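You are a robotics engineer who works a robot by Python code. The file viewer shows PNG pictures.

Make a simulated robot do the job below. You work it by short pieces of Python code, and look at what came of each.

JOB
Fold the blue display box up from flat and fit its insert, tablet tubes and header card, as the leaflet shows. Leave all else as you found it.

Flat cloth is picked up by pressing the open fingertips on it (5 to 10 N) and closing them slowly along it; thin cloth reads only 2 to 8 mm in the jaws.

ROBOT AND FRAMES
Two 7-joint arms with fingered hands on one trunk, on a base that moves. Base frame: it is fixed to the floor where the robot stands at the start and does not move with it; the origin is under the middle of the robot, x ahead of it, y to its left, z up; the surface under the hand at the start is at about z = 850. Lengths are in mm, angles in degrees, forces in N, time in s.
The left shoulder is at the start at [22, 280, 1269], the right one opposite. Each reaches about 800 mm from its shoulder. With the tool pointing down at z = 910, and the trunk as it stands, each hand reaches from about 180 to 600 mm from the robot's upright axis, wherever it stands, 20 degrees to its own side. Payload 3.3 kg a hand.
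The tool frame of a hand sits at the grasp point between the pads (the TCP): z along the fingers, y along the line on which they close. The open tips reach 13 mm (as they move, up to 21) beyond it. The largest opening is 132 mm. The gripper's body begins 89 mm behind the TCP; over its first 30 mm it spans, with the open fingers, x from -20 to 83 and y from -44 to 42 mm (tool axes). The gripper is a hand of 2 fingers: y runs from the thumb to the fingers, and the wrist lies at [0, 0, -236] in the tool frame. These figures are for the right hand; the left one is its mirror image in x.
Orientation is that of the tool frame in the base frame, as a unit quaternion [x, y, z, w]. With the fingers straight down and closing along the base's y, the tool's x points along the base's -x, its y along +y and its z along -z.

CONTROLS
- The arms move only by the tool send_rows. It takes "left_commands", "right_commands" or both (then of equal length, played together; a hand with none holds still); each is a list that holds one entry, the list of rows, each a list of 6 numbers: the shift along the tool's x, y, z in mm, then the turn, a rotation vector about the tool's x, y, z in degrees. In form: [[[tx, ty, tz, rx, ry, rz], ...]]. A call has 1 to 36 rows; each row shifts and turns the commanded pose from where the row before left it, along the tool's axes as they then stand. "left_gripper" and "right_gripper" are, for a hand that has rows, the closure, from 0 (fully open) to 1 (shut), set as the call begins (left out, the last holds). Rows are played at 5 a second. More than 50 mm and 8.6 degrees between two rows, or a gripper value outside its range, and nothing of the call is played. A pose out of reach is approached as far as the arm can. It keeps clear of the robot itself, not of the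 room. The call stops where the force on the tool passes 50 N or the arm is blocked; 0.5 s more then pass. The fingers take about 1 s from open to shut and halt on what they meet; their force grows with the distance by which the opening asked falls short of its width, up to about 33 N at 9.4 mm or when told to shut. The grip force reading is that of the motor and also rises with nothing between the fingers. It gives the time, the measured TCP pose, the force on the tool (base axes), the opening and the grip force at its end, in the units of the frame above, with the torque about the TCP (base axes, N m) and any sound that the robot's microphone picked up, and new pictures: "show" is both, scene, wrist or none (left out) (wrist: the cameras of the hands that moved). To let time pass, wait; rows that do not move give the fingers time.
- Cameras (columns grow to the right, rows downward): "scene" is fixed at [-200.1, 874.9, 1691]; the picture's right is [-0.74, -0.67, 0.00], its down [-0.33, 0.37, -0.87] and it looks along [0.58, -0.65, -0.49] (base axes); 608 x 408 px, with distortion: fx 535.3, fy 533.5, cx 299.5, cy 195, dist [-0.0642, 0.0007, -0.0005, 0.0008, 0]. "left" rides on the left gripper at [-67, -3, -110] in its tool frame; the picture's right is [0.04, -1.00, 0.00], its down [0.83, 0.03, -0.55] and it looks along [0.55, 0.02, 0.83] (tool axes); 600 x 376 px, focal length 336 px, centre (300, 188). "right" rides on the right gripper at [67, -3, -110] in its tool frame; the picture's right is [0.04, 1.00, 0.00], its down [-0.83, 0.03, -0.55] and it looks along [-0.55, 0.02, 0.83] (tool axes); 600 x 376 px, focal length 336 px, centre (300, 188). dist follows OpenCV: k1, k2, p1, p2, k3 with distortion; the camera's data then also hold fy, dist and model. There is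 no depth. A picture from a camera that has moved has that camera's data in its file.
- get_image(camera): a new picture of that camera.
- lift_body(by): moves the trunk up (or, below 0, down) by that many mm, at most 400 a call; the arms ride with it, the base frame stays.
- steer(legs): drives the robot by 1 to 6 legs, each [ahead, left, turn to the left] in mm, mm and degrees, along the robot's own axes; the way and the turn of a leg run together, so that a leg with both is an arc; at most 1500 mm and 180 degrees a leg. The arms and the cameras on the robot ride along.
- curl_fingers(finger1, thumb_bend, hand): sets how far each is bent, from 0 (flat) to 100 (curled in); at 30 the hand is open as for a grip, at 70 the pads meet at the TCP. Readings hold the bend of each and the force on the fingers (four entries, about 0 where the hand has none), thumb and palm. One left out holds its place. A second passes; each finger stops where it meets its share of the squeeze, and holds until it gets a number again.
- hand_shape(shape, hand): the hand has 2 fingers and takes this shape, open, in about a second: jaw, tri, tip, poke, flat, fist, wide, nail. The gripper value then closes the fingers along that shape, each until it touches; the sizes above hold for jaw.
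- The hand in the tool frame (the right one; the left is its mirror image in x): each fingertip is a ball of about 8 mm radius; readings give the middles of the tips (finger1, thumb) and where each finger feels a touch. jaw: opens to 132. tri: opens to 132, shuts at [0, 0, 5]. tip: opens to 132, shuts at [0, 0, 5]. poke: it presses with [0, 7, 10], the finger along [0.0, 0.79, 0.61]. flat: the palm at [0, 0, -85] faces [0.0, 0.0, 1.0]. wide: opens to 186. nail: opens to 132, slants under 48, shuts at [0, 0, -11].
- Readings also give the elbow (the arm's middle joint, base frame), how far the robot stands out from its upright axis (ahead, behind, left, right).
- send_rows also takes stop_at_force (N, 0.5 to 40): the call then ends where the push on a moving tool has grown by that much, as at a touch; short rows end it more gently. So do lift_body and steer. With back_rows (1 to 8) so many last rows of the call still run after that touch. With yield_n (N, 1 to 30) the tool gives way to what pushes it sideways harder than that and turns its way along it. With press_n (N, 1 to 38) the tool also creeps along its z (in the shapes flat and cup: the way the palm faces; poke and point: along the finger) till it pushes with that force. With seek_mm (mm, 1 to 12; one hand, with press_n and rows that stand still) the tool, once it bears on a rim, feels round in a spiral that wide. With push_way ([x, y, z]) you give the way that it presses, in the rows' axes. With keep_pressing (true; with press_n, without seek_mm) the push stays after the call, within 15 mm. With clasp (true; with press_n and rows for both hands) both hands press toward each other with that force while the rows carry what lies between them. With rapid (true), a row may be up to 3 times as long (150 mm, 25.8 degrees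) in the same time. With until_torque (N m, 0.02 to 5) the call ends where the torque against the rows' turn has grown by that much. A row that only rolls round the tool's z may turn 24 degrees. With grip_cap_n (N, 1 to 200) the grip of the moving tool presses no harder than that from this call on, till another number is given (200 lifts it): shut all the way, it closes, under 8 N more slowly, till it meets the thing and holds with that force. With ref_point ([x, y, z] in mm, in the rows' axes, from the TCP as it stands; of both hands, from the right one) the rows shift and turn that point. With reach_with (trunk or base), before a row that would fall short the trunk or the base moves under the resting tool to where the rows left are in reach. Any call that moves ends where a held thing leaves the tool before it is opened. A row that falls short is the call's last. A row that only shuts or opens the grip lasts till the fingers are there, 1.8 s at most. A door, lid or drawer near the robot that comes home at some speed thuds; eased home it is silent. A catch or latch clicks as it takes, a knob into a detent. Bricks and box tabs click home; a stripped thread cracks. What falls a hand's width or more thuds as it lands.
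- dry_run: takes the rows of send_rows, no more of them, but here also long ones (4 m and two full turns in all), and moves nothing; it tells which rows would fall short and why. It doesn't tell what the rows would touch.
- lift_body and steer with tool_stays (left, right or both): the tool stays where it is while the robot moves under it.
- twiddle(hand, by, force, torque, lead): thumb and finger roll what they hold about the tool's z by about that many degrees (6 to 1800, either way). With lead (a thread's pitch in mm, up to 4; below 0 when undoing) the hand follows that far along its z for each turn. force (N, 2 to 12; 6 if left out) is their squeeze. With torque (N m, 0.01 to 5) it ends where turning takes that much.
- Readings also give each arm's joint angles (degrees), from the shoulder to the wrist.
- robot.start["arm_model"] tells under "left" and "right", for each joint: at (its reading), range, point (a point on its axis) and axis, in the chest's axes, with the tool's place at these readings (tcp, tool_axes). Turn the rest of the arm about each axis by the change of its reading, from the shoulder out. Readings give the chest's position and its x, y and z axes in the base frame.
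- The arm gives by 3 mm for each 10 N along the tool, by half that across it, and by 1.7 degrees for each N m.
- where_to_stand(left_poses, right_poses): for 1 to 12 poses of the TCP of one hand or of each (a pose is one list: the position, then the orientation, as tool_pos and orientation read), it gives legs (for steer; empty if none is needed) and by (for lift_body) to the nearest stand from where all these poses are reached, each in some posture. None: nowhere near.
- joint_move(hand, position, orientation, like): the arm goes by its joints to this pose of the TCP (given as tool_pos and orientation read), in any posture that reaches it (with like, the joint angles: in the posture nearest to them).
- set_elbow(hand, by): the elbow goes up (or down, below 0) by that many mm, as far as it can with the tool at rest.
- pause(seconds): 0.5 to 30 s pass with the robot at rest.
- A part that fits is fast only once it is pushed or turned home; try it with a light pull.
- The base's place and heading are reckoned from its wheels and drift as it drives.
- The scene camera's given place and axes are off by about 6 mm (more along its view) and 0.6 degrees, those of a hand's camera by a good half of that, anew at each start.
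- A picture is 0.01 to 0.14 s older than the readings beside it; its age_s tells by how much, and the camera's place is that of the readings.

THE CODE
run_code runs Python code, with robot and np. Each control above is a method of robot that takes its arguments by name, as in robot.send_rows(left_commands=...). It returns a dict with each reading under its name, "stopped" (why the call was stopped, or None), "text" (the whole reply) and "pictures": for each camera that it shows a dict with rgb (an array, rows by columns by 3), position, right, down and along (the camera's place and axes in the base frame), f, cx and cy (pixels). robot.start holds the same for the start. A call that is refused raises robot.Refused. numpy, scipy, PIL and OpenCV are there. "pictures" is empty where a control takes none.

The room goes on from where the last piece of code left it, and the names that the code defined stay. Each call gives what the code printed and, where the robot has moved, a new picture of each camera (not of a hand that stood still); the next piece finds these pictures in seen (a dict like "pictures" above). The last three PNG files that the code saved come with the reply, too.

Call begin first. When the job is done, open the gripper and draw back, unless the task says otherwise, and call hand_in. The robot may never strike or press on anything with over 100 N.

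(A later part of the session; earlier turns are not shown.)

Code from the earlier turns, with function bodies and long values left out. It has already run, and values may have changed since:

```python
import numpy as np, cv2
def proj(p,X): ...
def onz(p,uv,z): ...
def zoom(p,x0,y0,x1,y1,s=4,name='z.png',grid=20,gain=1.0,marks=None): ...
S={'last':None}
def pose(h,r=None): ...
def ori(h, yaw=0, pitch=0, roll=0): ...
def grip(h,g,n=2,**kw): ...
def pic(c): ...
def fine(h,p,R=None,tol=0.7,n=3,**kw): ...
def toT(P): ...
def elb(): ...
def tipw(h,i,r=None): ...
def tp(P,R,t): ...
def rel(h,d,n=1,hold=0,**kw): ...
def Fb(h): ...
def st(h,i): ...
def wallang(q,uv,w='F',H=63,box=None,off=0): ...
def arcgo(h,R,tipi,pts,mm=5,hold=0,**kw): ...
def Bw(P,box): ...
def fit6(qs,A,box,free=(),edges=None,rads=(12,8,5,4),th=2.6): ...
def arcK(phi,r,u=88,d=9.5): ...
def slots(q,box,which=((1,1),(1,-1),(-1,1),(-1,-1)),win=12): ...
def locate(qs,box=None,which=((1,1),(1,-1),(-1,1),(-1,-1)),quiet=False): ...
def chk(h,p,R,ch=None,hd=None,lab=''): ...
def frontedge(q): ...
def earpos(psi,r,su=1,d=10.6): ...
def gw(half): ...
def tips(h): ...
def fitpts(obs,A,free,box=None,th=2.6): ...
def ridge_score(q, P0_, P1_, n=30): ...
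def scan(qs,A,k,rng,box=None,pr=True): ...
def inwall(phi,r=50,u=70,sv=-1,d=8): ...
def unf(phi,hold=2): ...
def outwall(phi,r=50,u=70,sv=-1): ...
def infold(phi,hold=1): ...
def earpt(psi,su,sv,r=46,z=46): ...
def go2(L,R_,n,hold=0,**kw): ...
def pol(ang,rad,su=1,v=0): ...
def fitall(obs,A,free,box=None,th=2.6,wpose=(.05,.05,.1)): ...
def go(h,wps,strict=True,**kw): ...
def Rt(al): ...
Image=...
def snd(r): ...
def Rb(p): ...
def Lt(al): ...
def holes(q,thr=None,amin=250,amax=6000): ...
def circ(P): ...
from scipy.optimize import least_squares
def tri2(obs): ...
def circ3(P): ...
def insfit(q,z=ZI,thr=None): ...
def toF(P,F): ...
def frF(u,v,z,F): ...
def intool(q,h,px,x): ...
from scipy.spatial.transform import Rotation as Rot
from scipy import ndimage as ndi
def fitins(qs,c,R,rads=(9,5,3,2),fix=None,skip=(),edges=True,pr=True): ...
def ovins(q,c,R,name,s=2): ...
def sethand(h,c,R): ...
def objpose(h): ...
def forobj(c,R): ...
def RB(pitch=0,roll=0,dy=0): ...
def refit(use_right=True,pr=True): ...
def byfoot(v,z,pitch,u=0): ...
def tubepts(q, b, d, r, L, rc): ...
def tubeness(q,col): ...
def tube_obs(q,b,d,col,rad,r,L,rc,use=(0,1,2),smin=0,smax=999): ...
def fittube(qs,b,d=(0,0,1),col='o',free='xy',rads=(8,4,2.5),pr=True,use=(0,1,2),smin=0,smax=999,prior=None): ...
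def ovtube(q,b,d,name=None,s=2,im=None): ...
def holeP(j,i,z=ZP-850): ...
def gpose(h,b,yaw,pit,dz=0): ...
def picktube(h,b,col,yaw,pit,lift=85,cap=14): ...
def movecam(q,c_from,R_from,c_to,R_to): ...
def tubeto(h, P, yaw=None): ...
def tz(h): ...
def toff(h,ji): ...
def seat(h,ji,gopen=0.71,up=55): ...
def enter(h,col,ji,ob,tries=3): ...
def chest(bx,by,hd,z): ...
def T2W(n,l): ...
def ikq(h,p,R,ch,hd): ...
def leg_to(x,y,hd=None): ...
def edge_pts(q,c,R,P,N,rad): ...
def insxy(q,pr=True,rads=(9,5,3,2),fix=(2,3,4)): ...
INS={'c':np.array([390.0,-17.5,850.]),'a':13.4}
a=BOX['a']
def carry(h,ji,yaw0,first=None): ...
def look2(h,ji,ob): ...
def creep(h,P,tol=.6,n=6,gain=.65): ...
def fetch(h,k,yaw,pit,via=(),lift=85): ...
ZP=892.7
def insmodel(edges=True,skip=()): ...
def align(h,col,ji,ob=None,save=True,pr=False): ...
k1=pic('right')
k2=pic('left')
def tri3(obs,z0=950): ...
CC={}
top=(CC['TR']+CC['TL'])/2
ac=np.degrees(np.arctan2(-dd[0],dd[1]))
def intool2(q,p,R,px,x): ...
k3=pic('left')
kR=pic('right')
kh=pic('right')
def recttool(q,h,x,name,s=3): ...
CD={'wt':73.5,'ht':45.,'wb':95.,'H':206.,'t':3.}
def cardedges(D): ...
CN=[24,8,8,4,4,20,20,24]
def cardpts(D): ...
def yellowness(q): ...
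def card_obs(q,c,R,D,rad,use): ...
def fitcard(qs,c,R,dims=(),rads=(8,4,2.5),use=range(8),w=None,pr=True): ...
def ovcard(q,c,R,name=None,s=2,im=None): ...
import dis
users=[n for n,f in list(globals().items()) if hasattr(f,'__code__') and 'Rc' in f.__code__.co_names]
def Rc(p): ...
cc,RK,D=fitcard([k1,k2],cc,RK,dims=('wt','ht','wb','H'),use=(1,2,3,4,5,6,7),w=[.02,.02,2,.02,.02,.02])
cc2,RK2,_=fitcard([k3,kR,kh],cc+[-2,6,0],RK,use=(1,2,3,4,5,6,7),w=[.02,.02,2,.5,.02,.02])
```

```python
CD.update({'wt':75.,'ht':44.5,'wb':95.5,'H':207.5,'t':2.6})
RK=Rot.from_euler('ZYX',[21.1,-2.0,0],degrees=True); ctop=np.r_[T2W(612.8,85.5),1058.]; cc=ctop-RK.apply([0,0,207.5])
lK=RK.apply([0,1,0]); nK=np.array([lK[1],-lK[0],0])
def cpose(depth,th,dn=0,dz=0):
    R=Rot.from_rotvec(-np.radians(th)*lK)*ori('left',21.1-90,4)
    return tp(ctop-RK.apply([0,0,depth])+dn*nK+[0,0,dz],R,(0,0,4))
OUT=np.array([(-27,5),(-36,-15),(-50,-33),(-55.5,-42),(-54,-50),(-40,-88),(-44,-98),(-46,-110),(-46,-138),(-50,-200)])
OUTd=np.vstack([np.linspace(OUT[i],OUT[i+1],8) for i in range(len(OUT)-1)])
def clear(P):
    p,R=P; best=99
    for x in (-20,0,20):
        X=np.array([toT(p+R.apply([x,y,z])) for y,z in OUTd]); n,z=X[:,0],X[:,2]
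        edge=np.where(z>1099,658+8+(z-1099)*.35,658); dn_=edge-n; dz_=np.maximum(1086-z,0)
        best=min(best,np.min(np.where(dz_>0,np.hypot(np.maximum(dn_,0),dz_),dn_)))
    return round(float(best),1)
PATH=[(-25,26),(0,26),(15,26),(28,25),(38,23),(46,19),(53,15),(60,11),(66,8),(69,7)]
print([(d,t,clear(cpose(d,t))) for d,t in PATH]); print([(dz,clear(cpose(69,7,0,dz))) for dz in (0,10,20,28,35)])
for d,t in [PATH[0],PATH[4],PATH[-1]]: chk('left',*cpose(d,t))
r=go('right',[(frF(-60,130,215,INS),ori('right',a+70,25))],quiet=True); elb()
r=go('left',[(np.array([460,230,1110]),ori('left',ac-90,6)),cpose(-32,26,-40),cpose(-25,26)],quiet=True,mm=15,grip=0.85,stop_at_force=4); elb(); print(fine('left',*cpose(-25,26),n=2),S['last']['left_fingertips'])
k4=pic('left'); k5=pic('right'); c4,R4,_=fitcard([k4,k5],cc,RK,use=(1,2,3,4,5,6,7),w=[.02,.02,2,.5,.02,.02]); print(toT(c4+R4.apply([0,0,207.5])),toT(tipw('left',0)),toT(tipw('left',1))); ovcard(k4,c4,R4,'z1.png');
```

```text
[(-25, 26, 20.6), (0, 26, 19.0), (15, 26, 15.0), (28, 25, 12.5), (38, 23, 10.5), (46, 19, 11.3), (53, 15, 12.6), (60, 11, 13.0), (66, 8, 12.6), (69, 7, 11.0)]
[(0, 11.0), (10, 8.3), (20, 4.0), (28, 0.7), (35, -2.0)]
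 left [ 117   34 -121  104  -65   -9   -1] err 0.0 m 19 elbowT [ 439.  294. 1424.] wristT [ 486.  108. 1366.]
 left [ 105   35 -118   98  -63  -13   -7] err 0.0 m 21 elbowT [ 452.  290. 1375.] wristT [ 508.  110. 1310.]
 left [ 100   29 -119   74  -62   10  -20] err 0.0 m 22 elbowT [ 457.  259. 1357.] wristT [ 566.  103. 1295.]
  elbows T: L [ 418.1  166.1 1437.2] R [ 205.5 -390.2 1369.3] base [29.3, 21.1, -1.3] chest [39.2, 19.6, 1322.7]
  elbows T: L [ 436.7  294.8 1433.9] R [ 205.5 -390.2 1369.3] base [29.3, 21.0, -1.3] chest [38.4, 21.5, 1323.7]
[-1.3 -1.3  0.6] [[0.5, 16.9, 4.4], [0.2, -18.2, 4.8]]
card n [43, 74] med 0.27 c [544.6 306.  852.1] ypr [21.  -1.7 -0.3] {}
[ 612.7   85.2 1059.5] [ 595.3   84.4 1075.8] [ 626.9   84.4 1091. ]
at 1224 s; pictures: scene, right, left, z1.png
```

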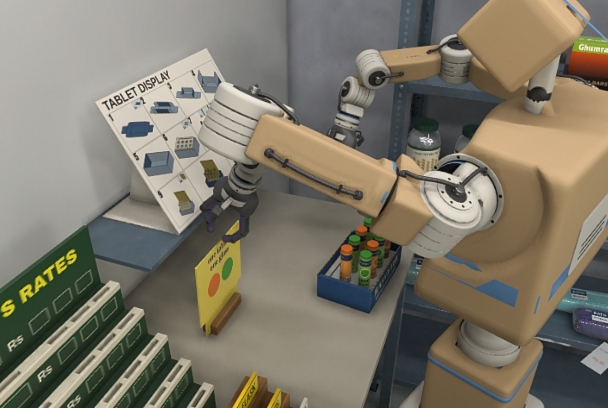

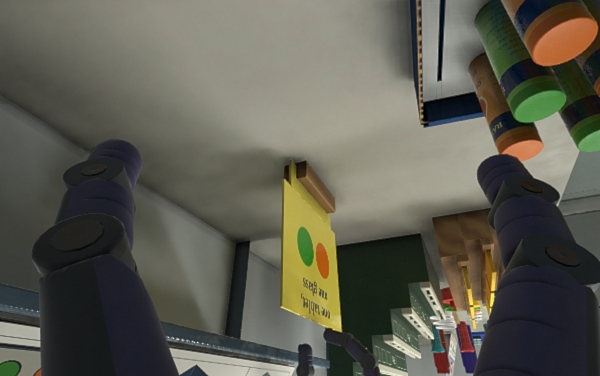

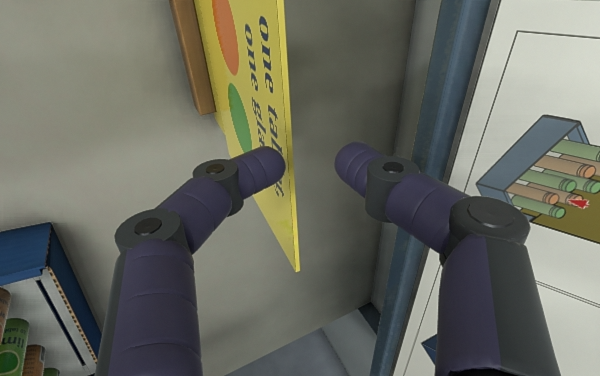

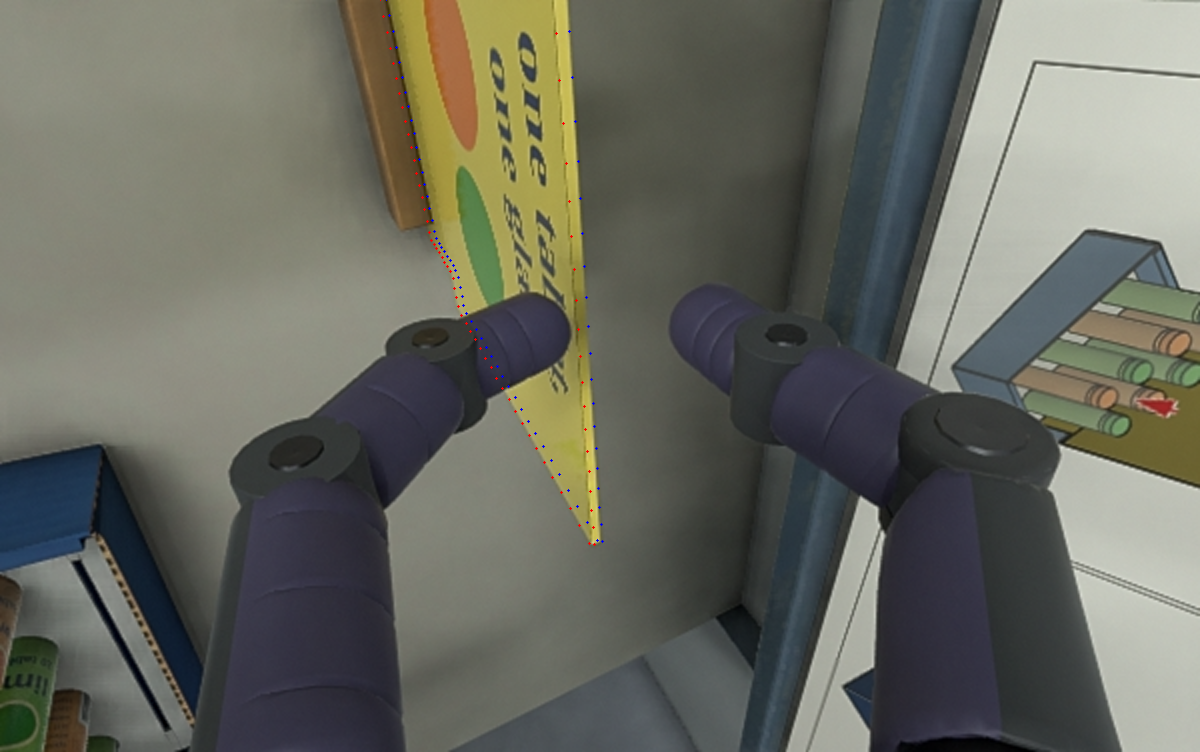

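```python
r=go('left',[cpose(d,t,0.5) for d,t in PATH[1:5]],quiet=True,mm=4,deg=1.5,stop_at_force=2.5,resume=False); snd(r); print(toT(tipw('left',0)),toT(tipw('left',1)),r['left_finger forces'],clear(pose('left')))
if not r['stopped']:
    r=go('left',[cpose(d,t) for d,t in PATH[5:]],quiet=True,mm=4,deg=1.5,stop_at_force=2.5,resume=False); snd(r); print(toT(tipw('left',0)),toT(tipw('left',1)),r['left_finger forces'],clear(pose('left')))
print(toT(cpose(69,7)[0]),toT(pose('left')[0]))
k5=pic('right'); zoom(k5,200,140,400,376,s=4,name='z1.png',gain=1.4)
```

```text
[ 601.3   85.4 1013.6] [ 633.8   85.4 1026.8] [0.0, 0.0, 0.0, 0.1, 0.0, 0.0] 7.7
[598.1  84.4 985.9] [633.   84.4 989.6] [0.0, 0.0, 0.1, 0.0, 0.0, 0.0] 10.6
[614.7  85.8 993. ] [614.4  85.1 992.2]
at 1231 s; pictures: scene, left, z1.png
```

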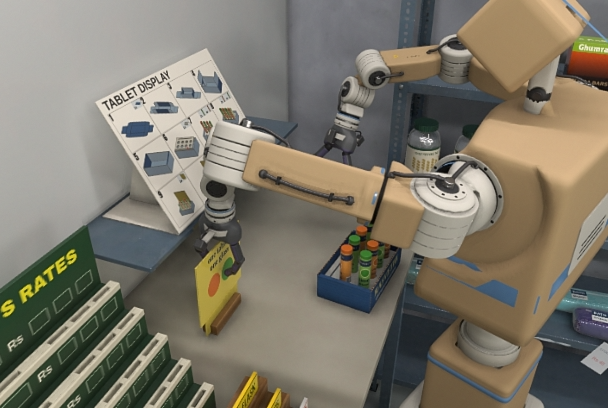

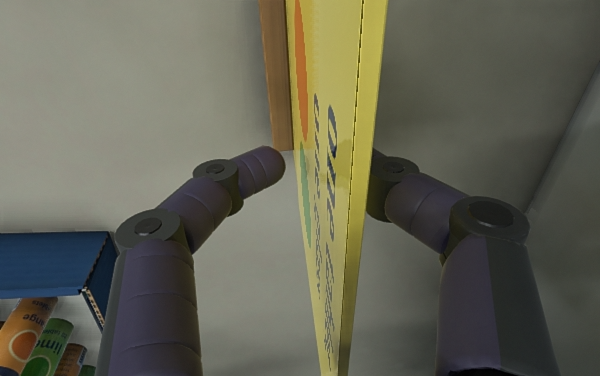

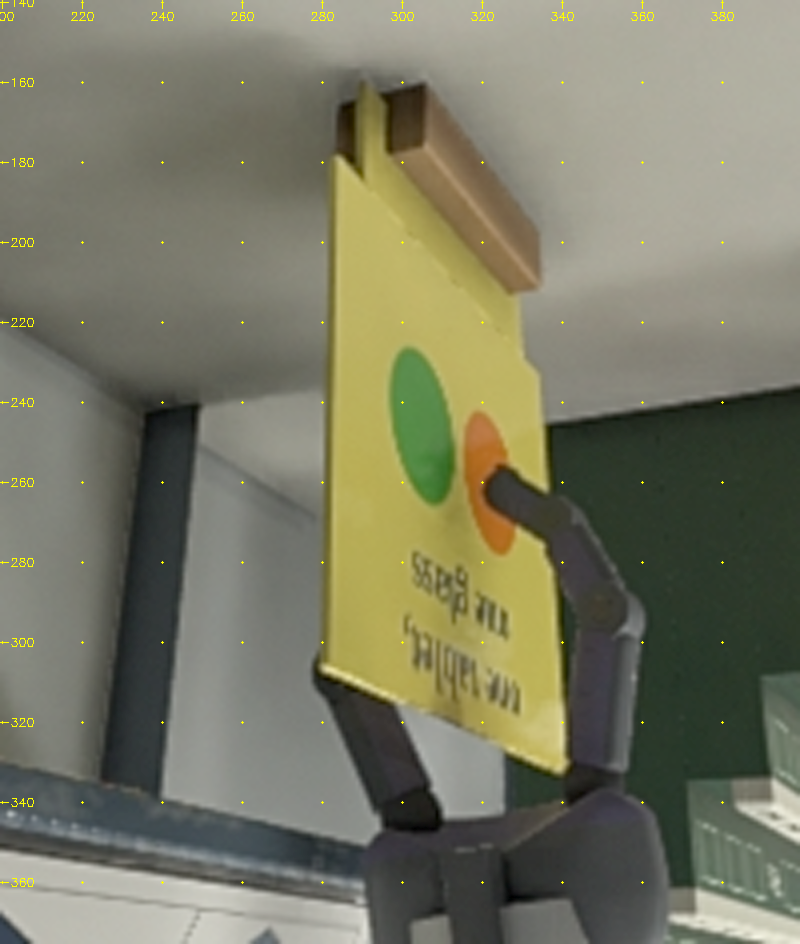

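```python
r=grip('left',1.0,n=7,grip_cap_n=7); snd(r); print(r['left_grip_width'],r['left_finger_force'],r['left_finger forces'],r['left_fingertips'],r.get('left_touch'),r['left_force'])
r=grip('left',1.0,n=3,grip_cap_n=12); snd(r); print(r['left_grip_width'],r['left_finger_force'],r['left_finger forces'],r['left_fingertips'],r.get('left_touch'),r['left_force'])
sethand('left',cc,RK)
for dz,dn,th in [(8,-1,7.5),(15,-4,9),(21,-8,10),(28,-12,11)]:
    r=go('left',[cpose(69,th,dn,dz)],quiet=True,mm=2.5,deg=1,stop_at_force=4,resume=False); snd(r); print(dz,toT(pose('left')[0]),r['left_force'],clear(pose('left')))
    if r['stopped']: break
k5=pic('right'); zoom(k5,200,140,400,376,s=4,name='z1.png',gain=1.4)
```

```text
0.7 7.3 [5.7, 0.1, 0.1, 0.1, 5.7, 0.1] [[0.0, 9.2, 4.9], [-0.2, -5.5, 4.3]] [[0.2, 2.2, 5.3], [0.4, -0.3, 4.0]] [1.0, 0.3, -0.2]
0.2 11.6 [10.3, 0.0, 0.1, 0.1, 10.1, 0.0] [[0.0, 7.4, 5.4], [-0.2, -5.5, 4.3]] [[-0.4, 3.5, 4.6], [0.2, 0.3, 4.2]] [0.6, -0.7, 0.2]
8 [612.4  86.7 999.7] [0.8, -0.2, -0.4] 12.5
15 [ 610.9   86.2 1008.3] [-0.4, -0.2, -0.3] 11.3
21 [ 607.9   84.5 1013.5] [0.8, -0.3, 0.3] 11.7
28 [ 600.7   85.6 1021.5] [-0.2, 0.0, 0.0] 14.6
at 1239 s; pictures: scene, left, z1.png
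```

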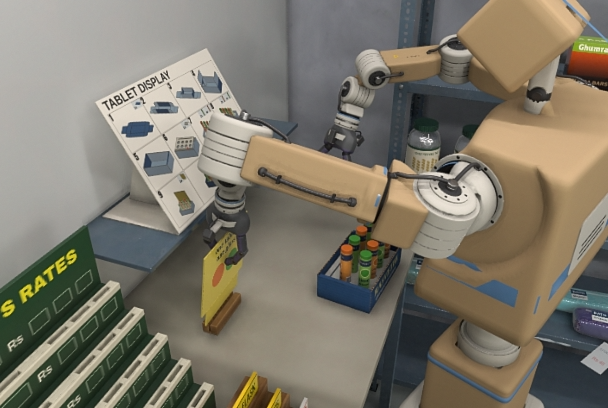

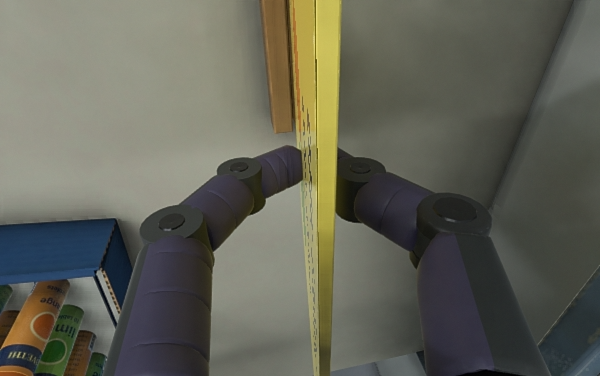

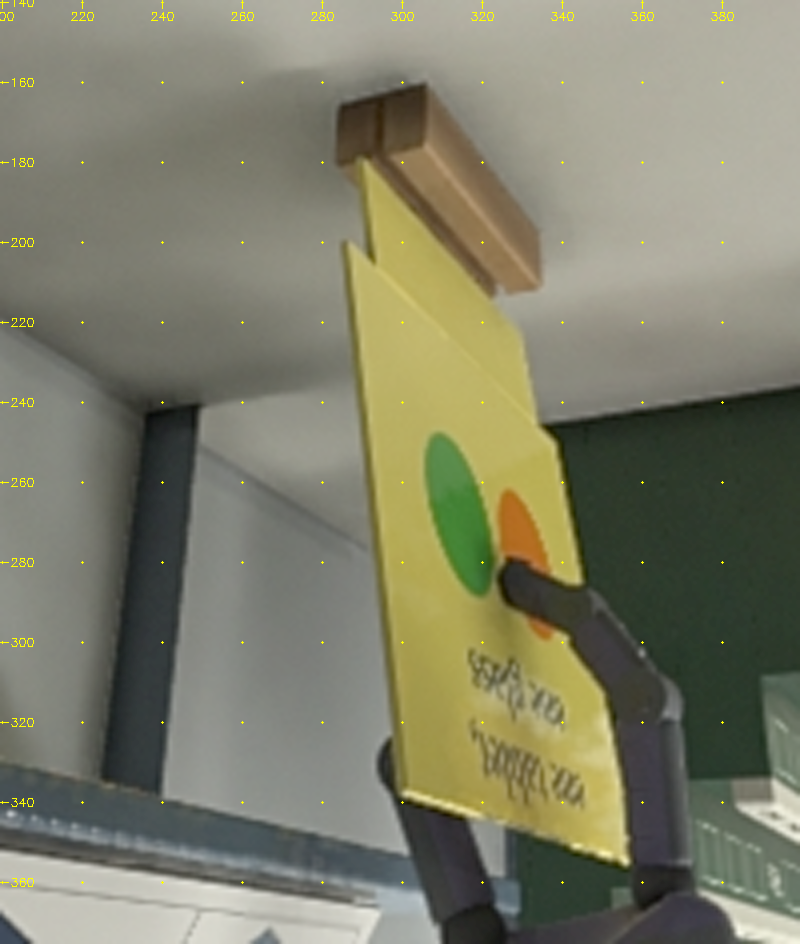

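```python
r=go('left',[cpose(69,11,-25,38),cpose(69,8,-60,60),cpose(69,2,-85,88)],quiet=True,mm=6,deg=2,stop_at_force=4,resume=False); snd(r)
k5=pic('right'); k4=pic('left'); c5,R5=objpose('left'); R5=pose('left')[1]*S['obj'][1]
p,Rh=pose('left'); R5=Rot.from_rotvec(-np.radians(3)*lK)*R5; c5=p+Rh.apply([0,0,4])-R5.apply([0,0,138.5])
c5,R5,_=fitcard([k5],c5,R5,rads=(14,7,3,2.5),w=[.05,.1,.1,.05,.05,.05]); ovcard(k5,c5,R5,'z1.png'); sethand('left',c5,R5); print(S['obj'][0],S['obj'][1].as_euler('ZYX',degrees=True)); ovcard(k4,c5,R5,'z2.png')
r=go('right',[(frF(-150,100,205,INS),ori('right',a+80,12)),(frF(-170,85,165,INS),ori('right',a+90,8))],quiet=True); elb()
kO=pic('right'); cI,RI_=insxy(kO); ovins(kO,cI,RI_,'z3.png')
```

```text
card n [69] med 0.21 c [458.8 278.3 946.2] ypr [21.9  1.1 -1.5] {}
[-11.    6.  135.8] [ -91.    -3.1 -177.9]
  elbows T: L [ 439.5  296.4 1424.9] R [ 196.7 -395.2 1380. ] base [29.3, 21.0, -1.3] chest [38.9, 20.3, 1322.0]
insfit n [34] med 0.1 c [389.6 -12.3 892.7] ypr [13.5  0.  -0. ]
at 1245 s; pictures: scene, right, left, z1.png, z2.png, z3.png
```

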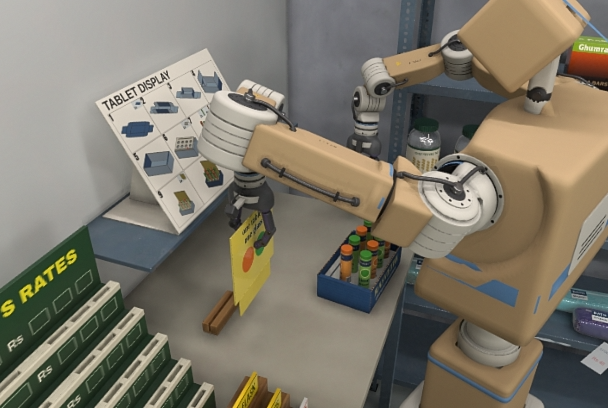

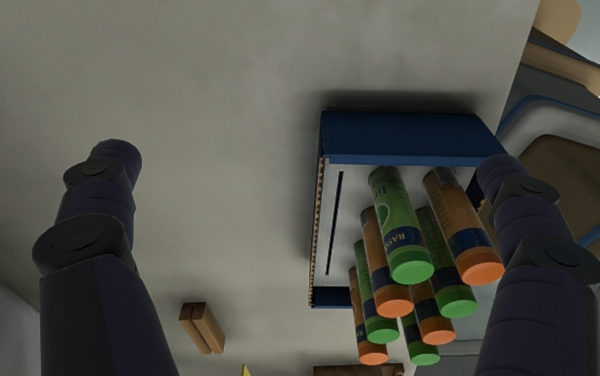

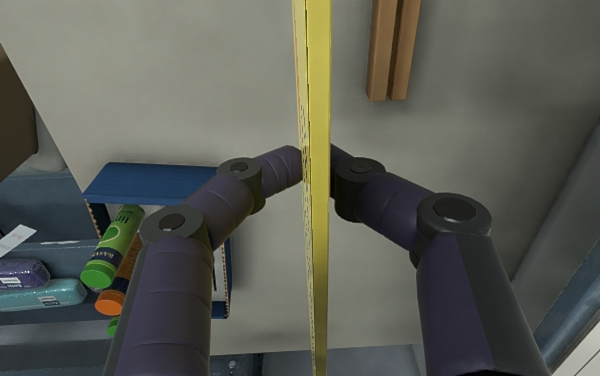

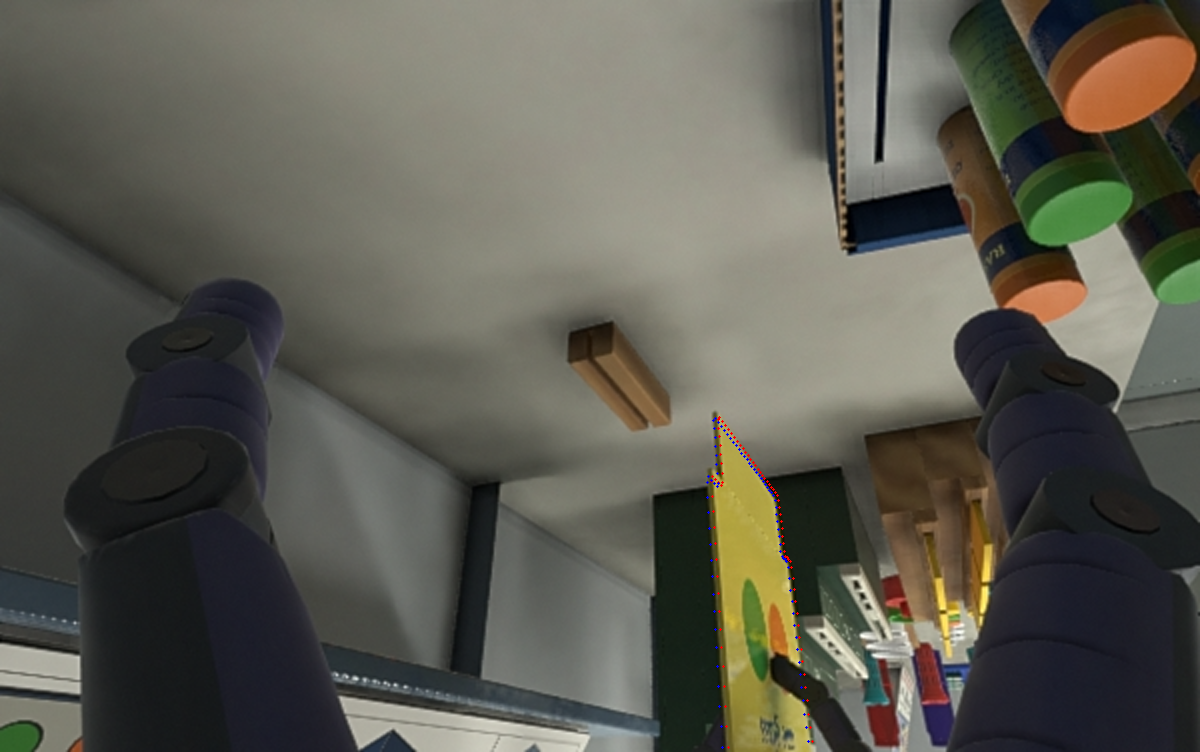

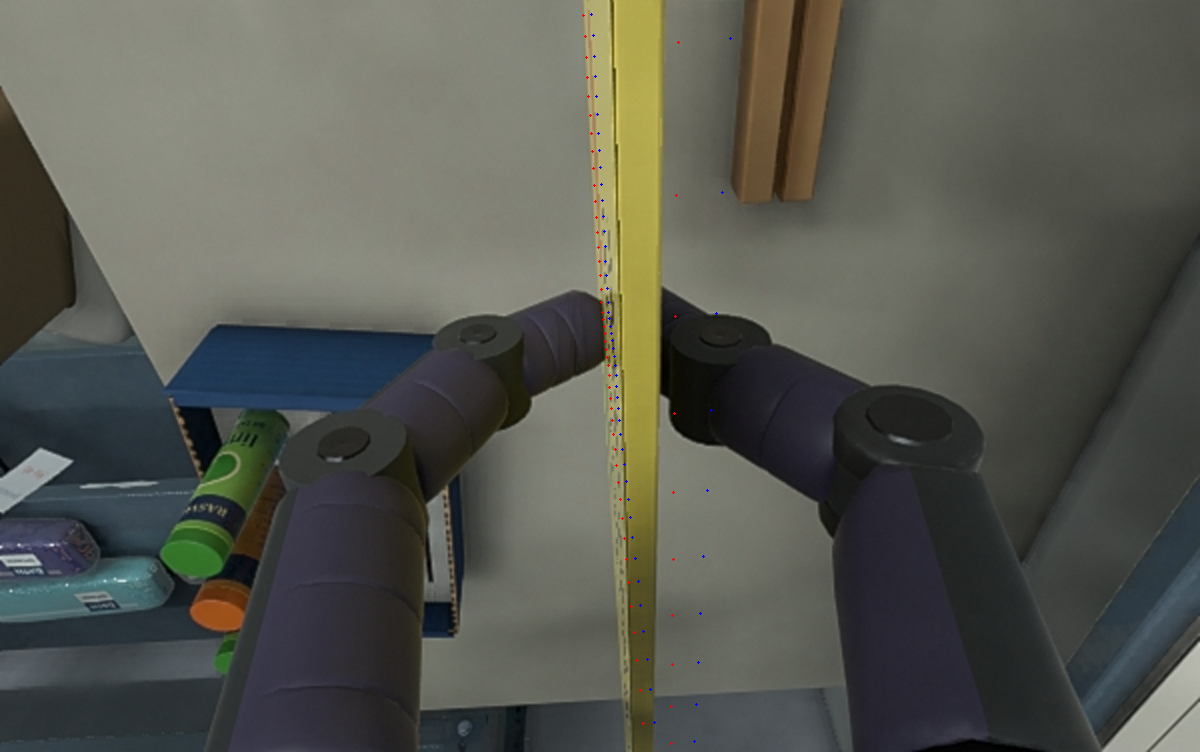

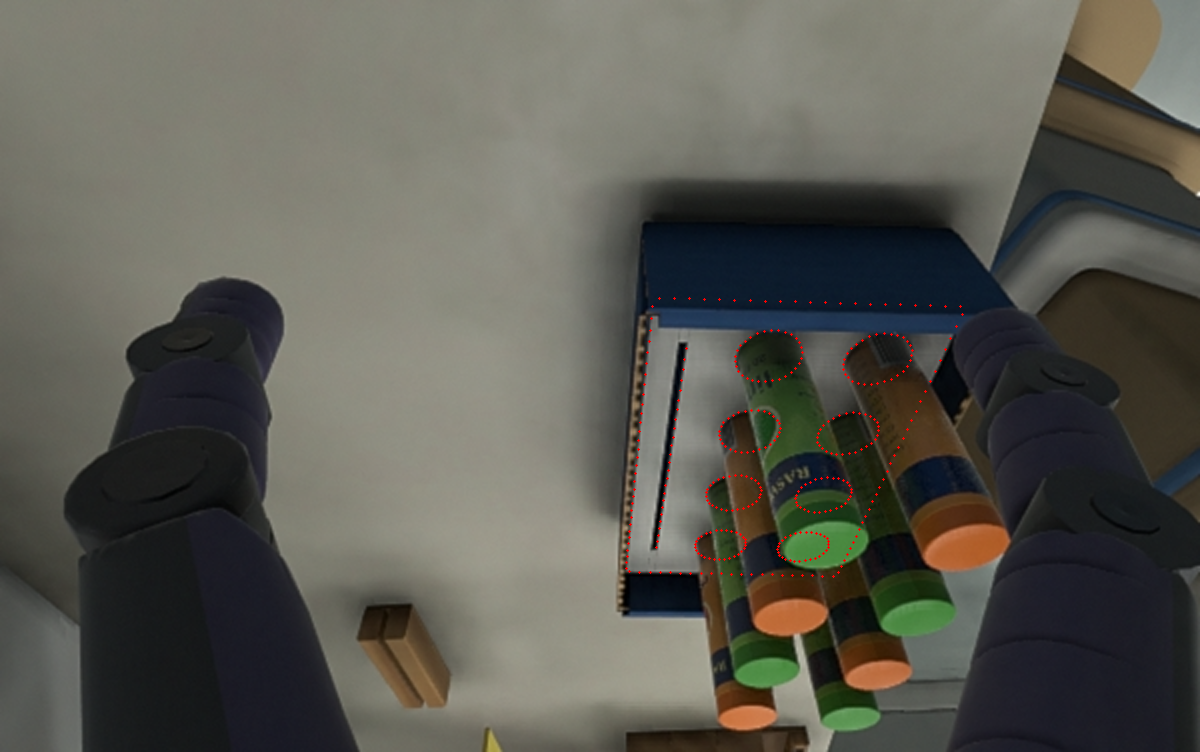

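```python
INS={'c':np.r_[cI[:2],850.],'a':float(RI_.as_euler('ZYX',degrees=True)[0])}; BOX={'c':INS['c'].copy(),'a':INS['a']}; a=INS['a']
# nominal in-hand: card plane = tool x-z plane, in-plane as gripped
Rg=ori('left',21.1-90,4); Ro0=Rg.inv()*Rot.from_euler('z',21.1,degrees=True); t0=np.array([0,0.8,4.5])-Ro0.apply([0,0,138.5]); S['obj']=(t0,Ro0)
k4=pic('left'); c5,R5=objpose('left')
c6,R6,D=fitcard([k4],c5,R5,rads=(25,12,5,2.5),use=(0,7),w=[.05,50,50,50,.05,.05]); ovcard(k4,c6,R6,'z2.png'); sethand('left',c6,R6); print(S['obj'][0],(Ro0.inv()*R6*pose('left')[1].inv()*pose('left')[1]).magnitude())
p,Rh=pose('left'); print('pinch in card frame',R6.inv().apply(p+Rh.apply([0,.8,4.5])-c6))
VS=48.1
def RC(roll=0,pitch=0,dy=0): return Rot.from_euler('ZYX',[INS['a']+dy,pitch,roll],degrees=True)
W=[forobj(frF(200,130,95,INS),RC(dy=4)),forobj(frF(60,105,92,INS),RC()),forobj(frF(0,85,90,INS),RC()),forobj(frF(0,VS+2,85,INS),RC())]
for P in W: chk('left',*P)
chk('left',*forobj(frF(0,VS,3,INS),RC()))
```

```text
card n [29] med 0.2 c [481.6 284.9 940. ] ypr [21.  -6.6  0.6] {}
[ -9.7 -17.  142.7] 3.0809075072806795
pinch in card frame [ -6.9   0.  139.5]
 left [ 119   20 -124   88  -63   32   -3] err 0.0 m 21 elbowT [ 432.  226. 1443.] wristT [ 496.   45. 1387.]
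 left [ 115   -6 -124   67  -59   41    2] err 0.0 m 17 elbowT [ 393.  102. 1429.] wristT [ 444.  -84. 1377.]
 left [ 114  -19 -130   55  -55   49    7] err 0.0 m 4 elbowT [ 355.   51. 1416.] wristT [ 409. -135. 1369.]
 left [ 115  -15 -121   67  -57   40   13] err 0.0 m 8 elbowT [ 363.   64. 1425.] wristT [ 384. -128. 1370.]
 left [ 101  -16 -120   62  -60   29    8] err 0.0 m 7 elbowT [ 376.   54. 1361.] wristT [ 393. -134. 1296.]
at 1245 s; pictures: z2.png
```

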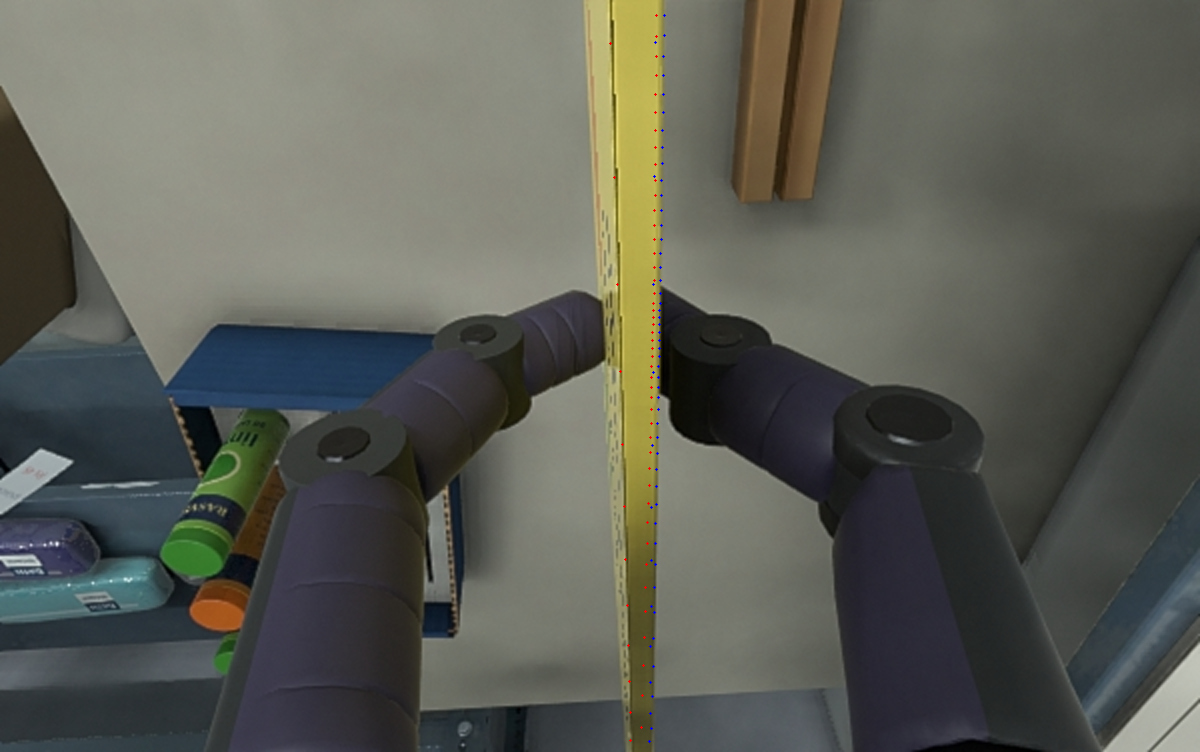

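```python
Ro1=Ro0*Rot.from_euler('y',2.5,degrees=True); S['obj']=(np.array([0,0.8,4.5])-Ro1.apply([0,0,138.5]),Ro1)
c5,R5=objpose('left')
c6,R6,D=fitcard([k4],c5,R5,rads=(12,6,3,2.5),use=(0,7),w=[.05,50,50,50,.05,.05]); ovcard(k4,c6,R6,'z2.png'); sethand('left',c6,R6); print(S['obj'][0])
p,Rh=pose('left'); print('pinch in card frame',R6.inv().apply(p+Rh.apply([0,.8,4.5])-c6))
W=[forobj(frF(200,130,95,INS),RC(dy=4)),forobj(frF(60,100,92,INS),RC()),forobj(frF(10,70,90,INS),RC()),forobj(frF(0,VS+2,85,INS),RC())]
for P in W: chk('left',*P)
chk('left',*forobj(frF(0,VS,3,INS),RC()))
```

```text
card n [29] med 0.03 c [467.2 279.4 939.2] ypr [21.  -2.2  0.6] {}
[ -9.7  -1.6 142.9]
pinch in card frame [ -2.1  -0.  138.7]
 left [ 119   21 -123   93  -63   26    0] err 0.0 m 21 elbowT [ 432.  232. 1445.] wristT [ 485.   48. 1387.]
 left [ 116   -4 -122   74  -60   34    6] err 0.0 m 19 elbowT [ 395.  110. 1435.] wristT [ 429.  -80. 1380.]
 left [ 116  -13 -121   68  -59   36   11] err 0.0 m 10 elbowT [ 368.   71. 1429.] wristT [ 391. -121. 1376.]
 left [ 116  -15 -119   70  -59   34   14] err 0.0 m 8 elbowT [ 363.   66. 1428.] wristT [ 373. -126. 1372.]
 left [ 101  -15 -118   66  -61   22   10] err 0.0 m 8 elbowT [ 378.   56. 1363.] wristT [ 383. -132. 1297.]
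at 1245 s; pictures: z2.png
```

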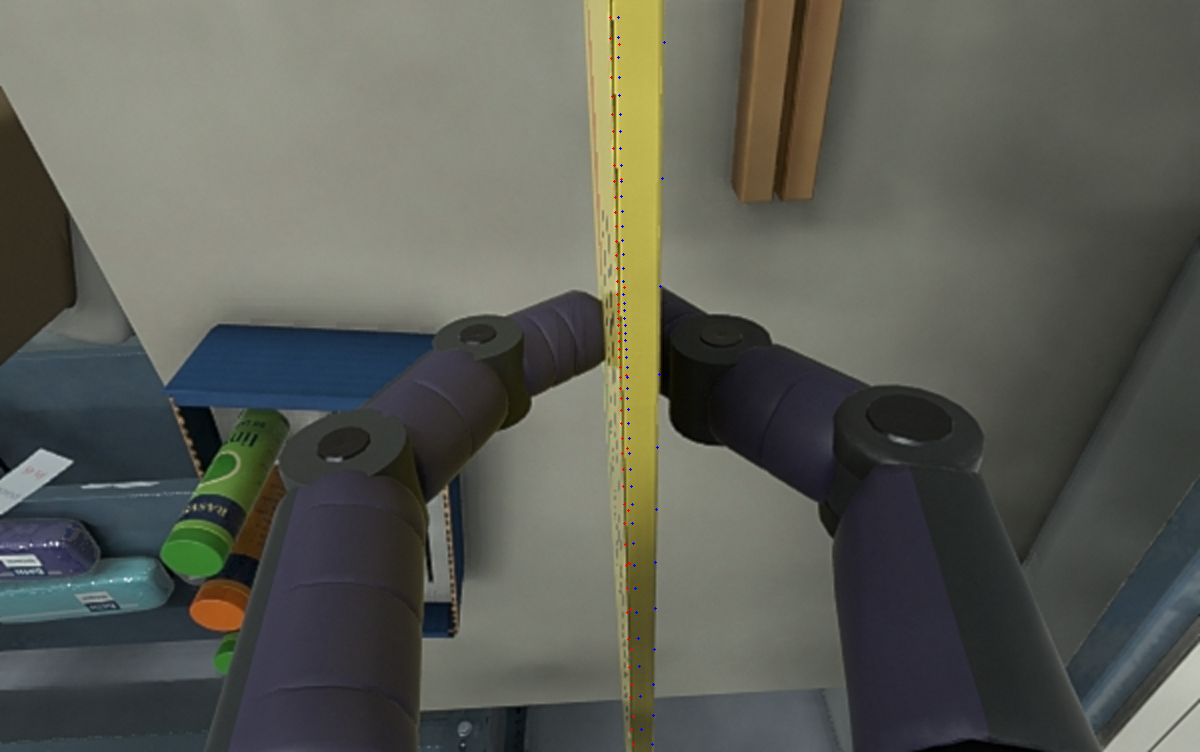

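```python
def linefit(q,c,R,lines):
    def un(x): return c+R.apply([x[0],0,0]),R*Rot.from_rotvec(np.radians([0,x[1],x[2]]))
    def res(x):
        c2,R2=un(x); rr=[]
        for (A,B_),pts in lines:
            u1,u2=proj(q,c2+R2.apply([A,B_])); t=(u2-u1)/np.linalg.norm(u2-u1); rr+=[(np.array(p)-u1)@[t[1],-t[0]] for p in pts]
        return rr
    s=least_squares(res,np.zeros(3)); print(np.round(s.fun,1),s.x); return un(s.x)
c6,R6=linefit(k4,c6,R6,[(((-1.3,70,0),(-1.3,-70,0)),[(292.3,0),(296,70),(300.5,140)]),(((1.3,40,207.5),(1.3,-40,207.5)),[(332,0),(330,140),(327,376)])])
sethand('left',c6,R6); p,Rh=pose('left'); print('pinch in card frame',R6.inv().apply(p+Rh.apply([0,.8,4.5])-c6),R6.as_euler('ZYX',degrees=True))
W=[forobj(frF(200,130,95,INS),RC(dy=4)),forobj(frF(60,100,92,INS),RC()),forobj(frF(10,70,90,INS),RC()),forobj(frF(0,VS+1,82,INS),RC())]
r=go('left',W,quiet=True,mm=10,deg=2,resume=False,stop_at_force=4); snd(r); elb(); print(r['left_joint angles'])
k4=pic('left'); kO=pic('right'); c5,R5=objpose('left'); ovcard(kO,c5,R5,'z1.png'); ovcard(k4,c5,R5,'z2.png');
```

```text
[-0.4 -0.2  0.7  0.2 -0.1 -0.2] [-7.5  2.1  0.3]
pinch in card frame [  0.2  -0.  138.8] [21.3 -0.1  0.6]
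  elbows T: L [ 377.6   75.8 1410.2] R [ 202.7 -396.7 1374.9] base [29.3, 21.0, -1.3] chest [38.8, 18.4, 1321.9]
[110.3, -12.2, -107.9, 70.9, -70.9, 22.4, 9.7]
at 1257 s; pictures: scene, left, z1.png, z2.png
```

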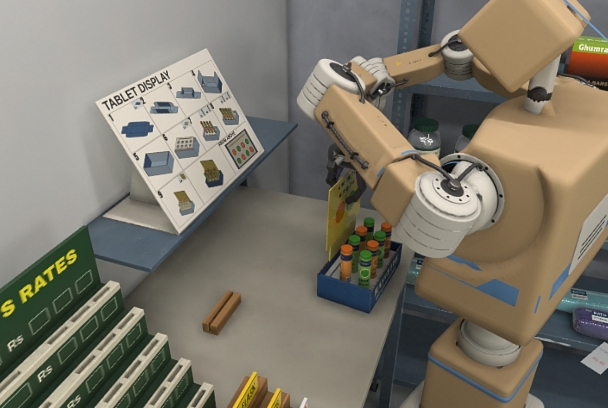

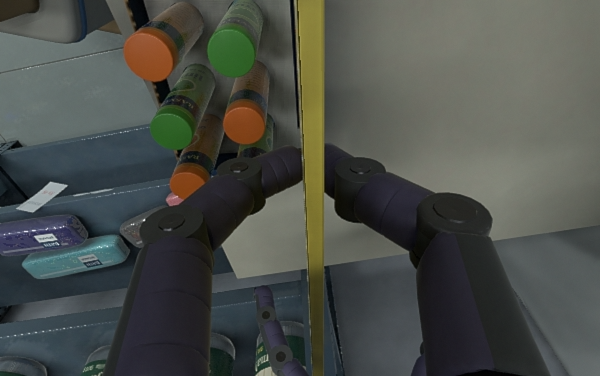

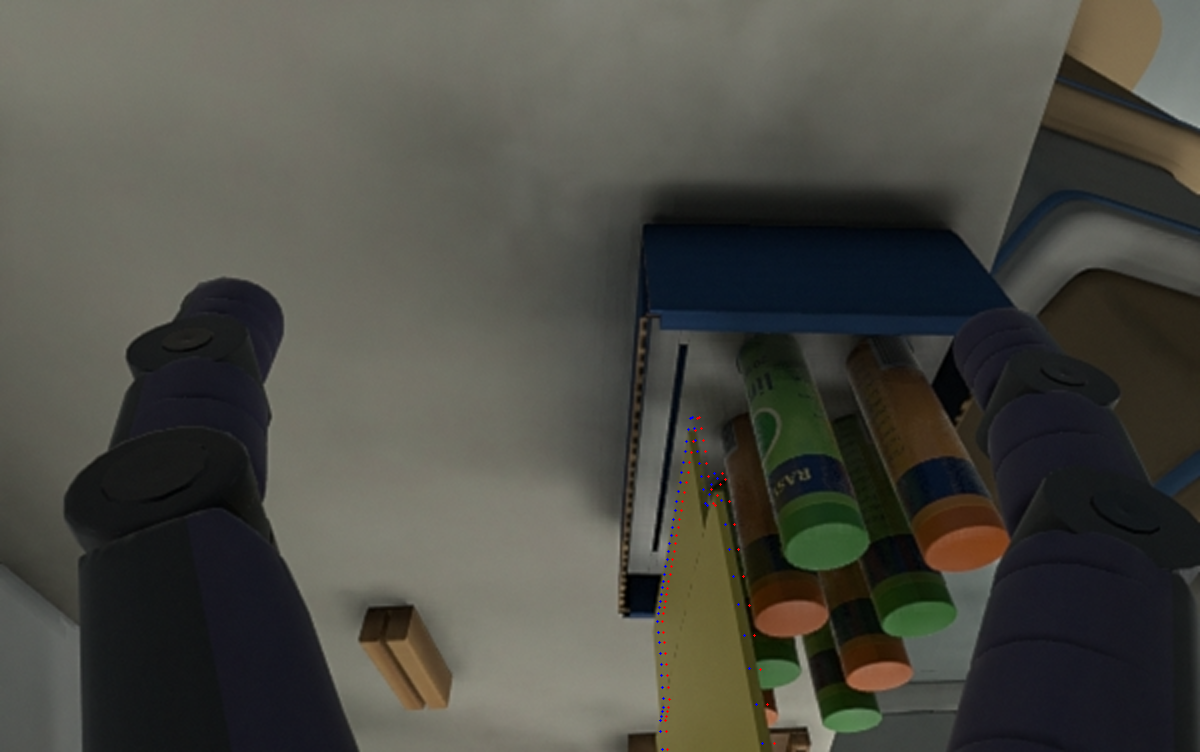

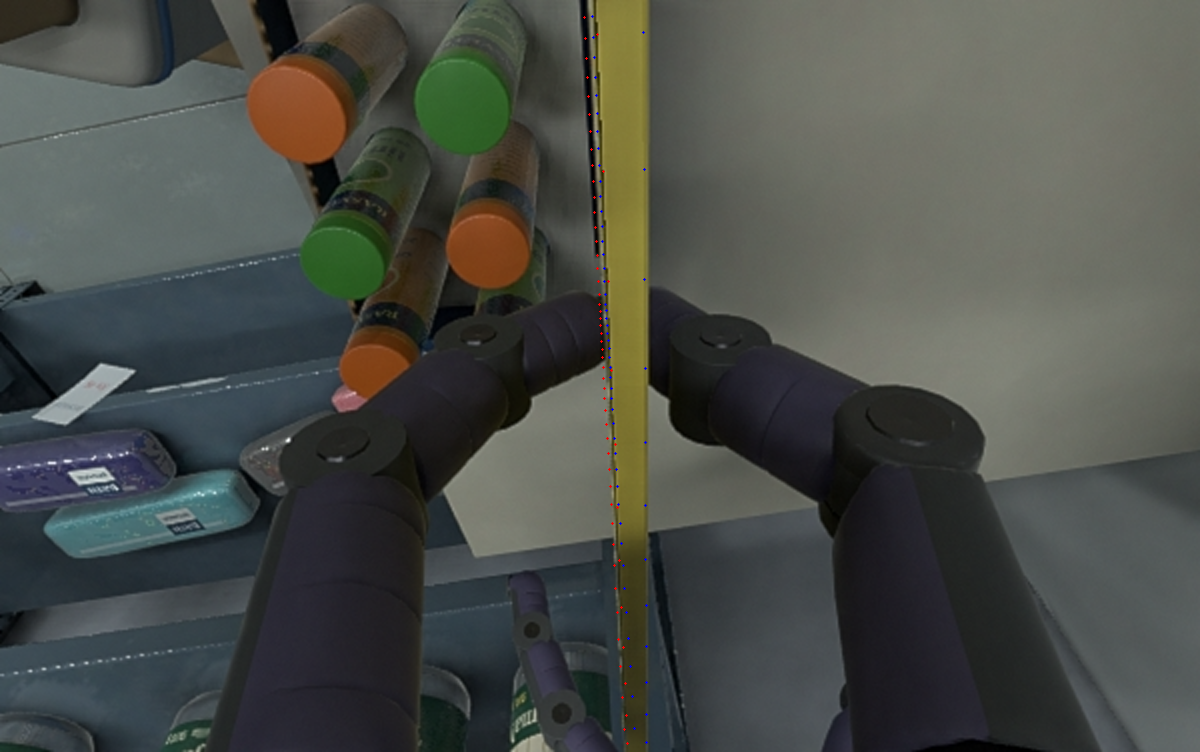

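```python
def cardlook(pr=True):
    kO=pic('right'); k4=pic('left'); c5,R5=objpose('left')
    c6,R6,_=fitcard([kO],c5,R5,rads=(6,3,2.5),w=[.05,.3,.3,.3,.3,.3],pr=False)
    if pr: print('kin',toF(c5,INS).round(1),round(c5[2]-ZP,1),(R5.as_euler('ZYX',degrees=True)-[a,0,0]).round(1),'| fit',toF(c6,INS).round(1),round(c6[2]-ZP,1),(R6.as_euler('ZYX',degrees=True)-[a,0,0]).round(1),'F',Fb('left'))
    zoom(kO,305,155,375,305,s=7,name='z1.png',grid=10,gain=2.0); zoom(k4,265,0,335,170,s=6,name='z2.png',grid=10,gain=1.6)
    return kO,k4,c6,R6
r=go('left',[forobj(frF(0,VS,ZP-850+8,INS),RC())],quiet=True,mm=4,resume=False,stop_at_force=2.5); snd(r)
kO,k4,c6,R6=cardlook()
```

```text
kin [ 0.6 49.2] 6.5 [ 0.1  0.1 -0.1] | fit [ 0.4 50.7] 7.7 [-0.5 -0.5  0.2] F [-0.2  0.5 -0.1]
at 1259 s; pictures: scene, left, z1.png, z2.png
```

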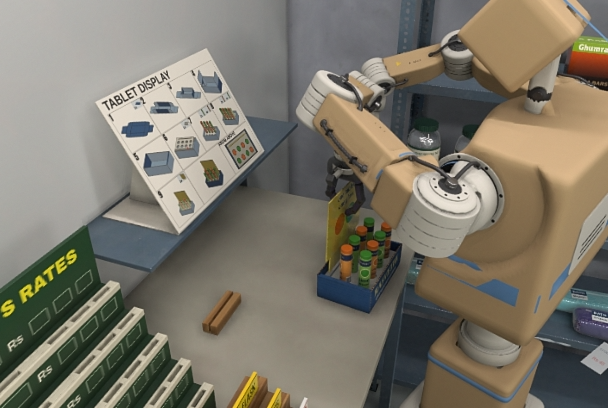

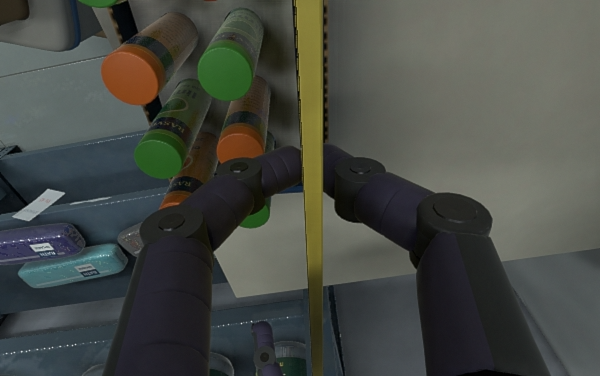

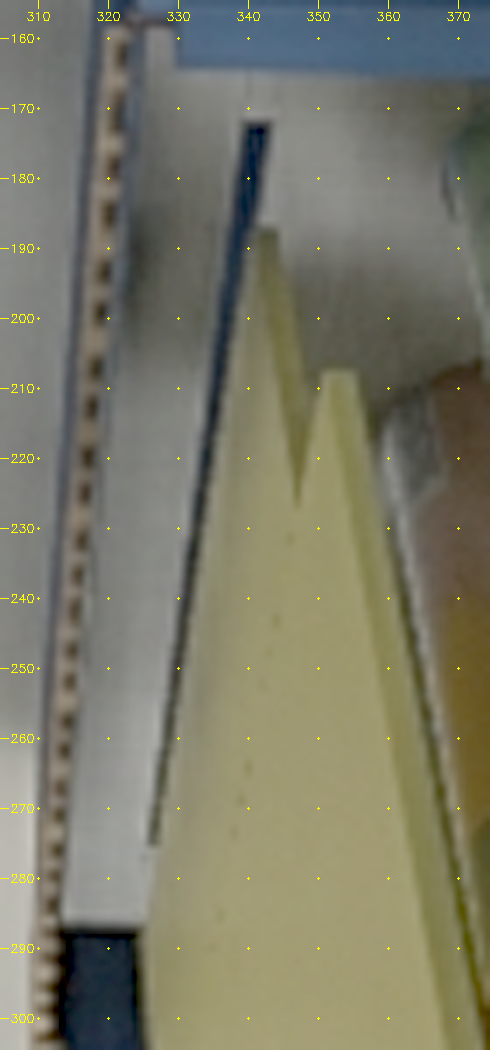

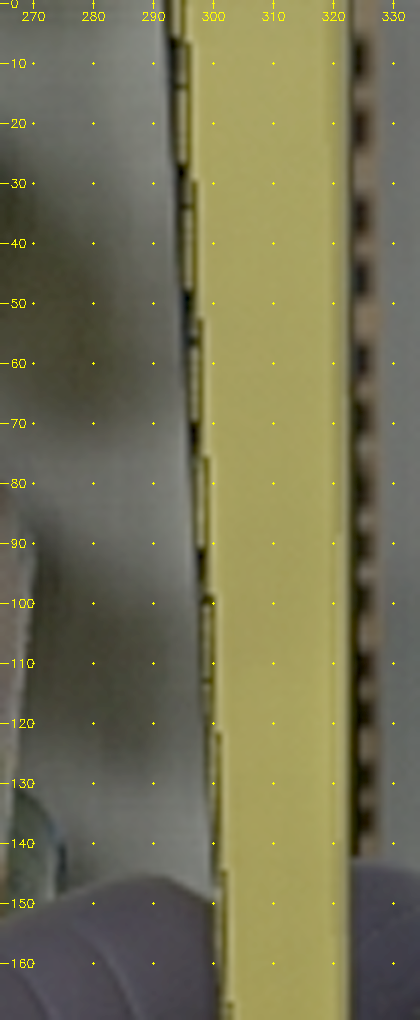

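```python
print('slot right end',toF(onz(kO,(339.3,172),ZP),INS),toF(onz(kO,(343.6,172.3),ZP),INS),'left end back',toF(onz(kO,(325.4,275.5),ZP),INS))
for dz in (5,6.5,8): print(dz,toF(onz(kO,(341,187),ZP+dz),INS),toF(onz(kO,(344,187.3),ZP+dz),INS))
r=go('left',[forobj(frF(0.5,VS+5,ZP-850+5,INS),RC())],quiet=True,mm=2,resume=False,stop_at_force=2.5,hold=1)
r=rel('left',[0,0,-9],n=9,stop_at_force=2); snd(r)
kO,k4,c6,R6=cardlook()
```

```text
slot right end [-75.9  52. ] [-75.7  48.4] left end back [73.7 51.9]
5 [-63.7  49.7] [-63.5  47.1]
6.5 [-65.  50.] [-64.8  47.4]
8 [-66.3  50.3] [-66.1  47.7]
kin [-0.5 53.3] -2.7 [ 0.1  0.1 -0.1] | fit [11.6 53.2] -1.5 [-0.8 -1.   0.5] F [-0.1 -1.3  0.2]
at 1262 s; pictures: scene, left, z1.png, z2.png
```

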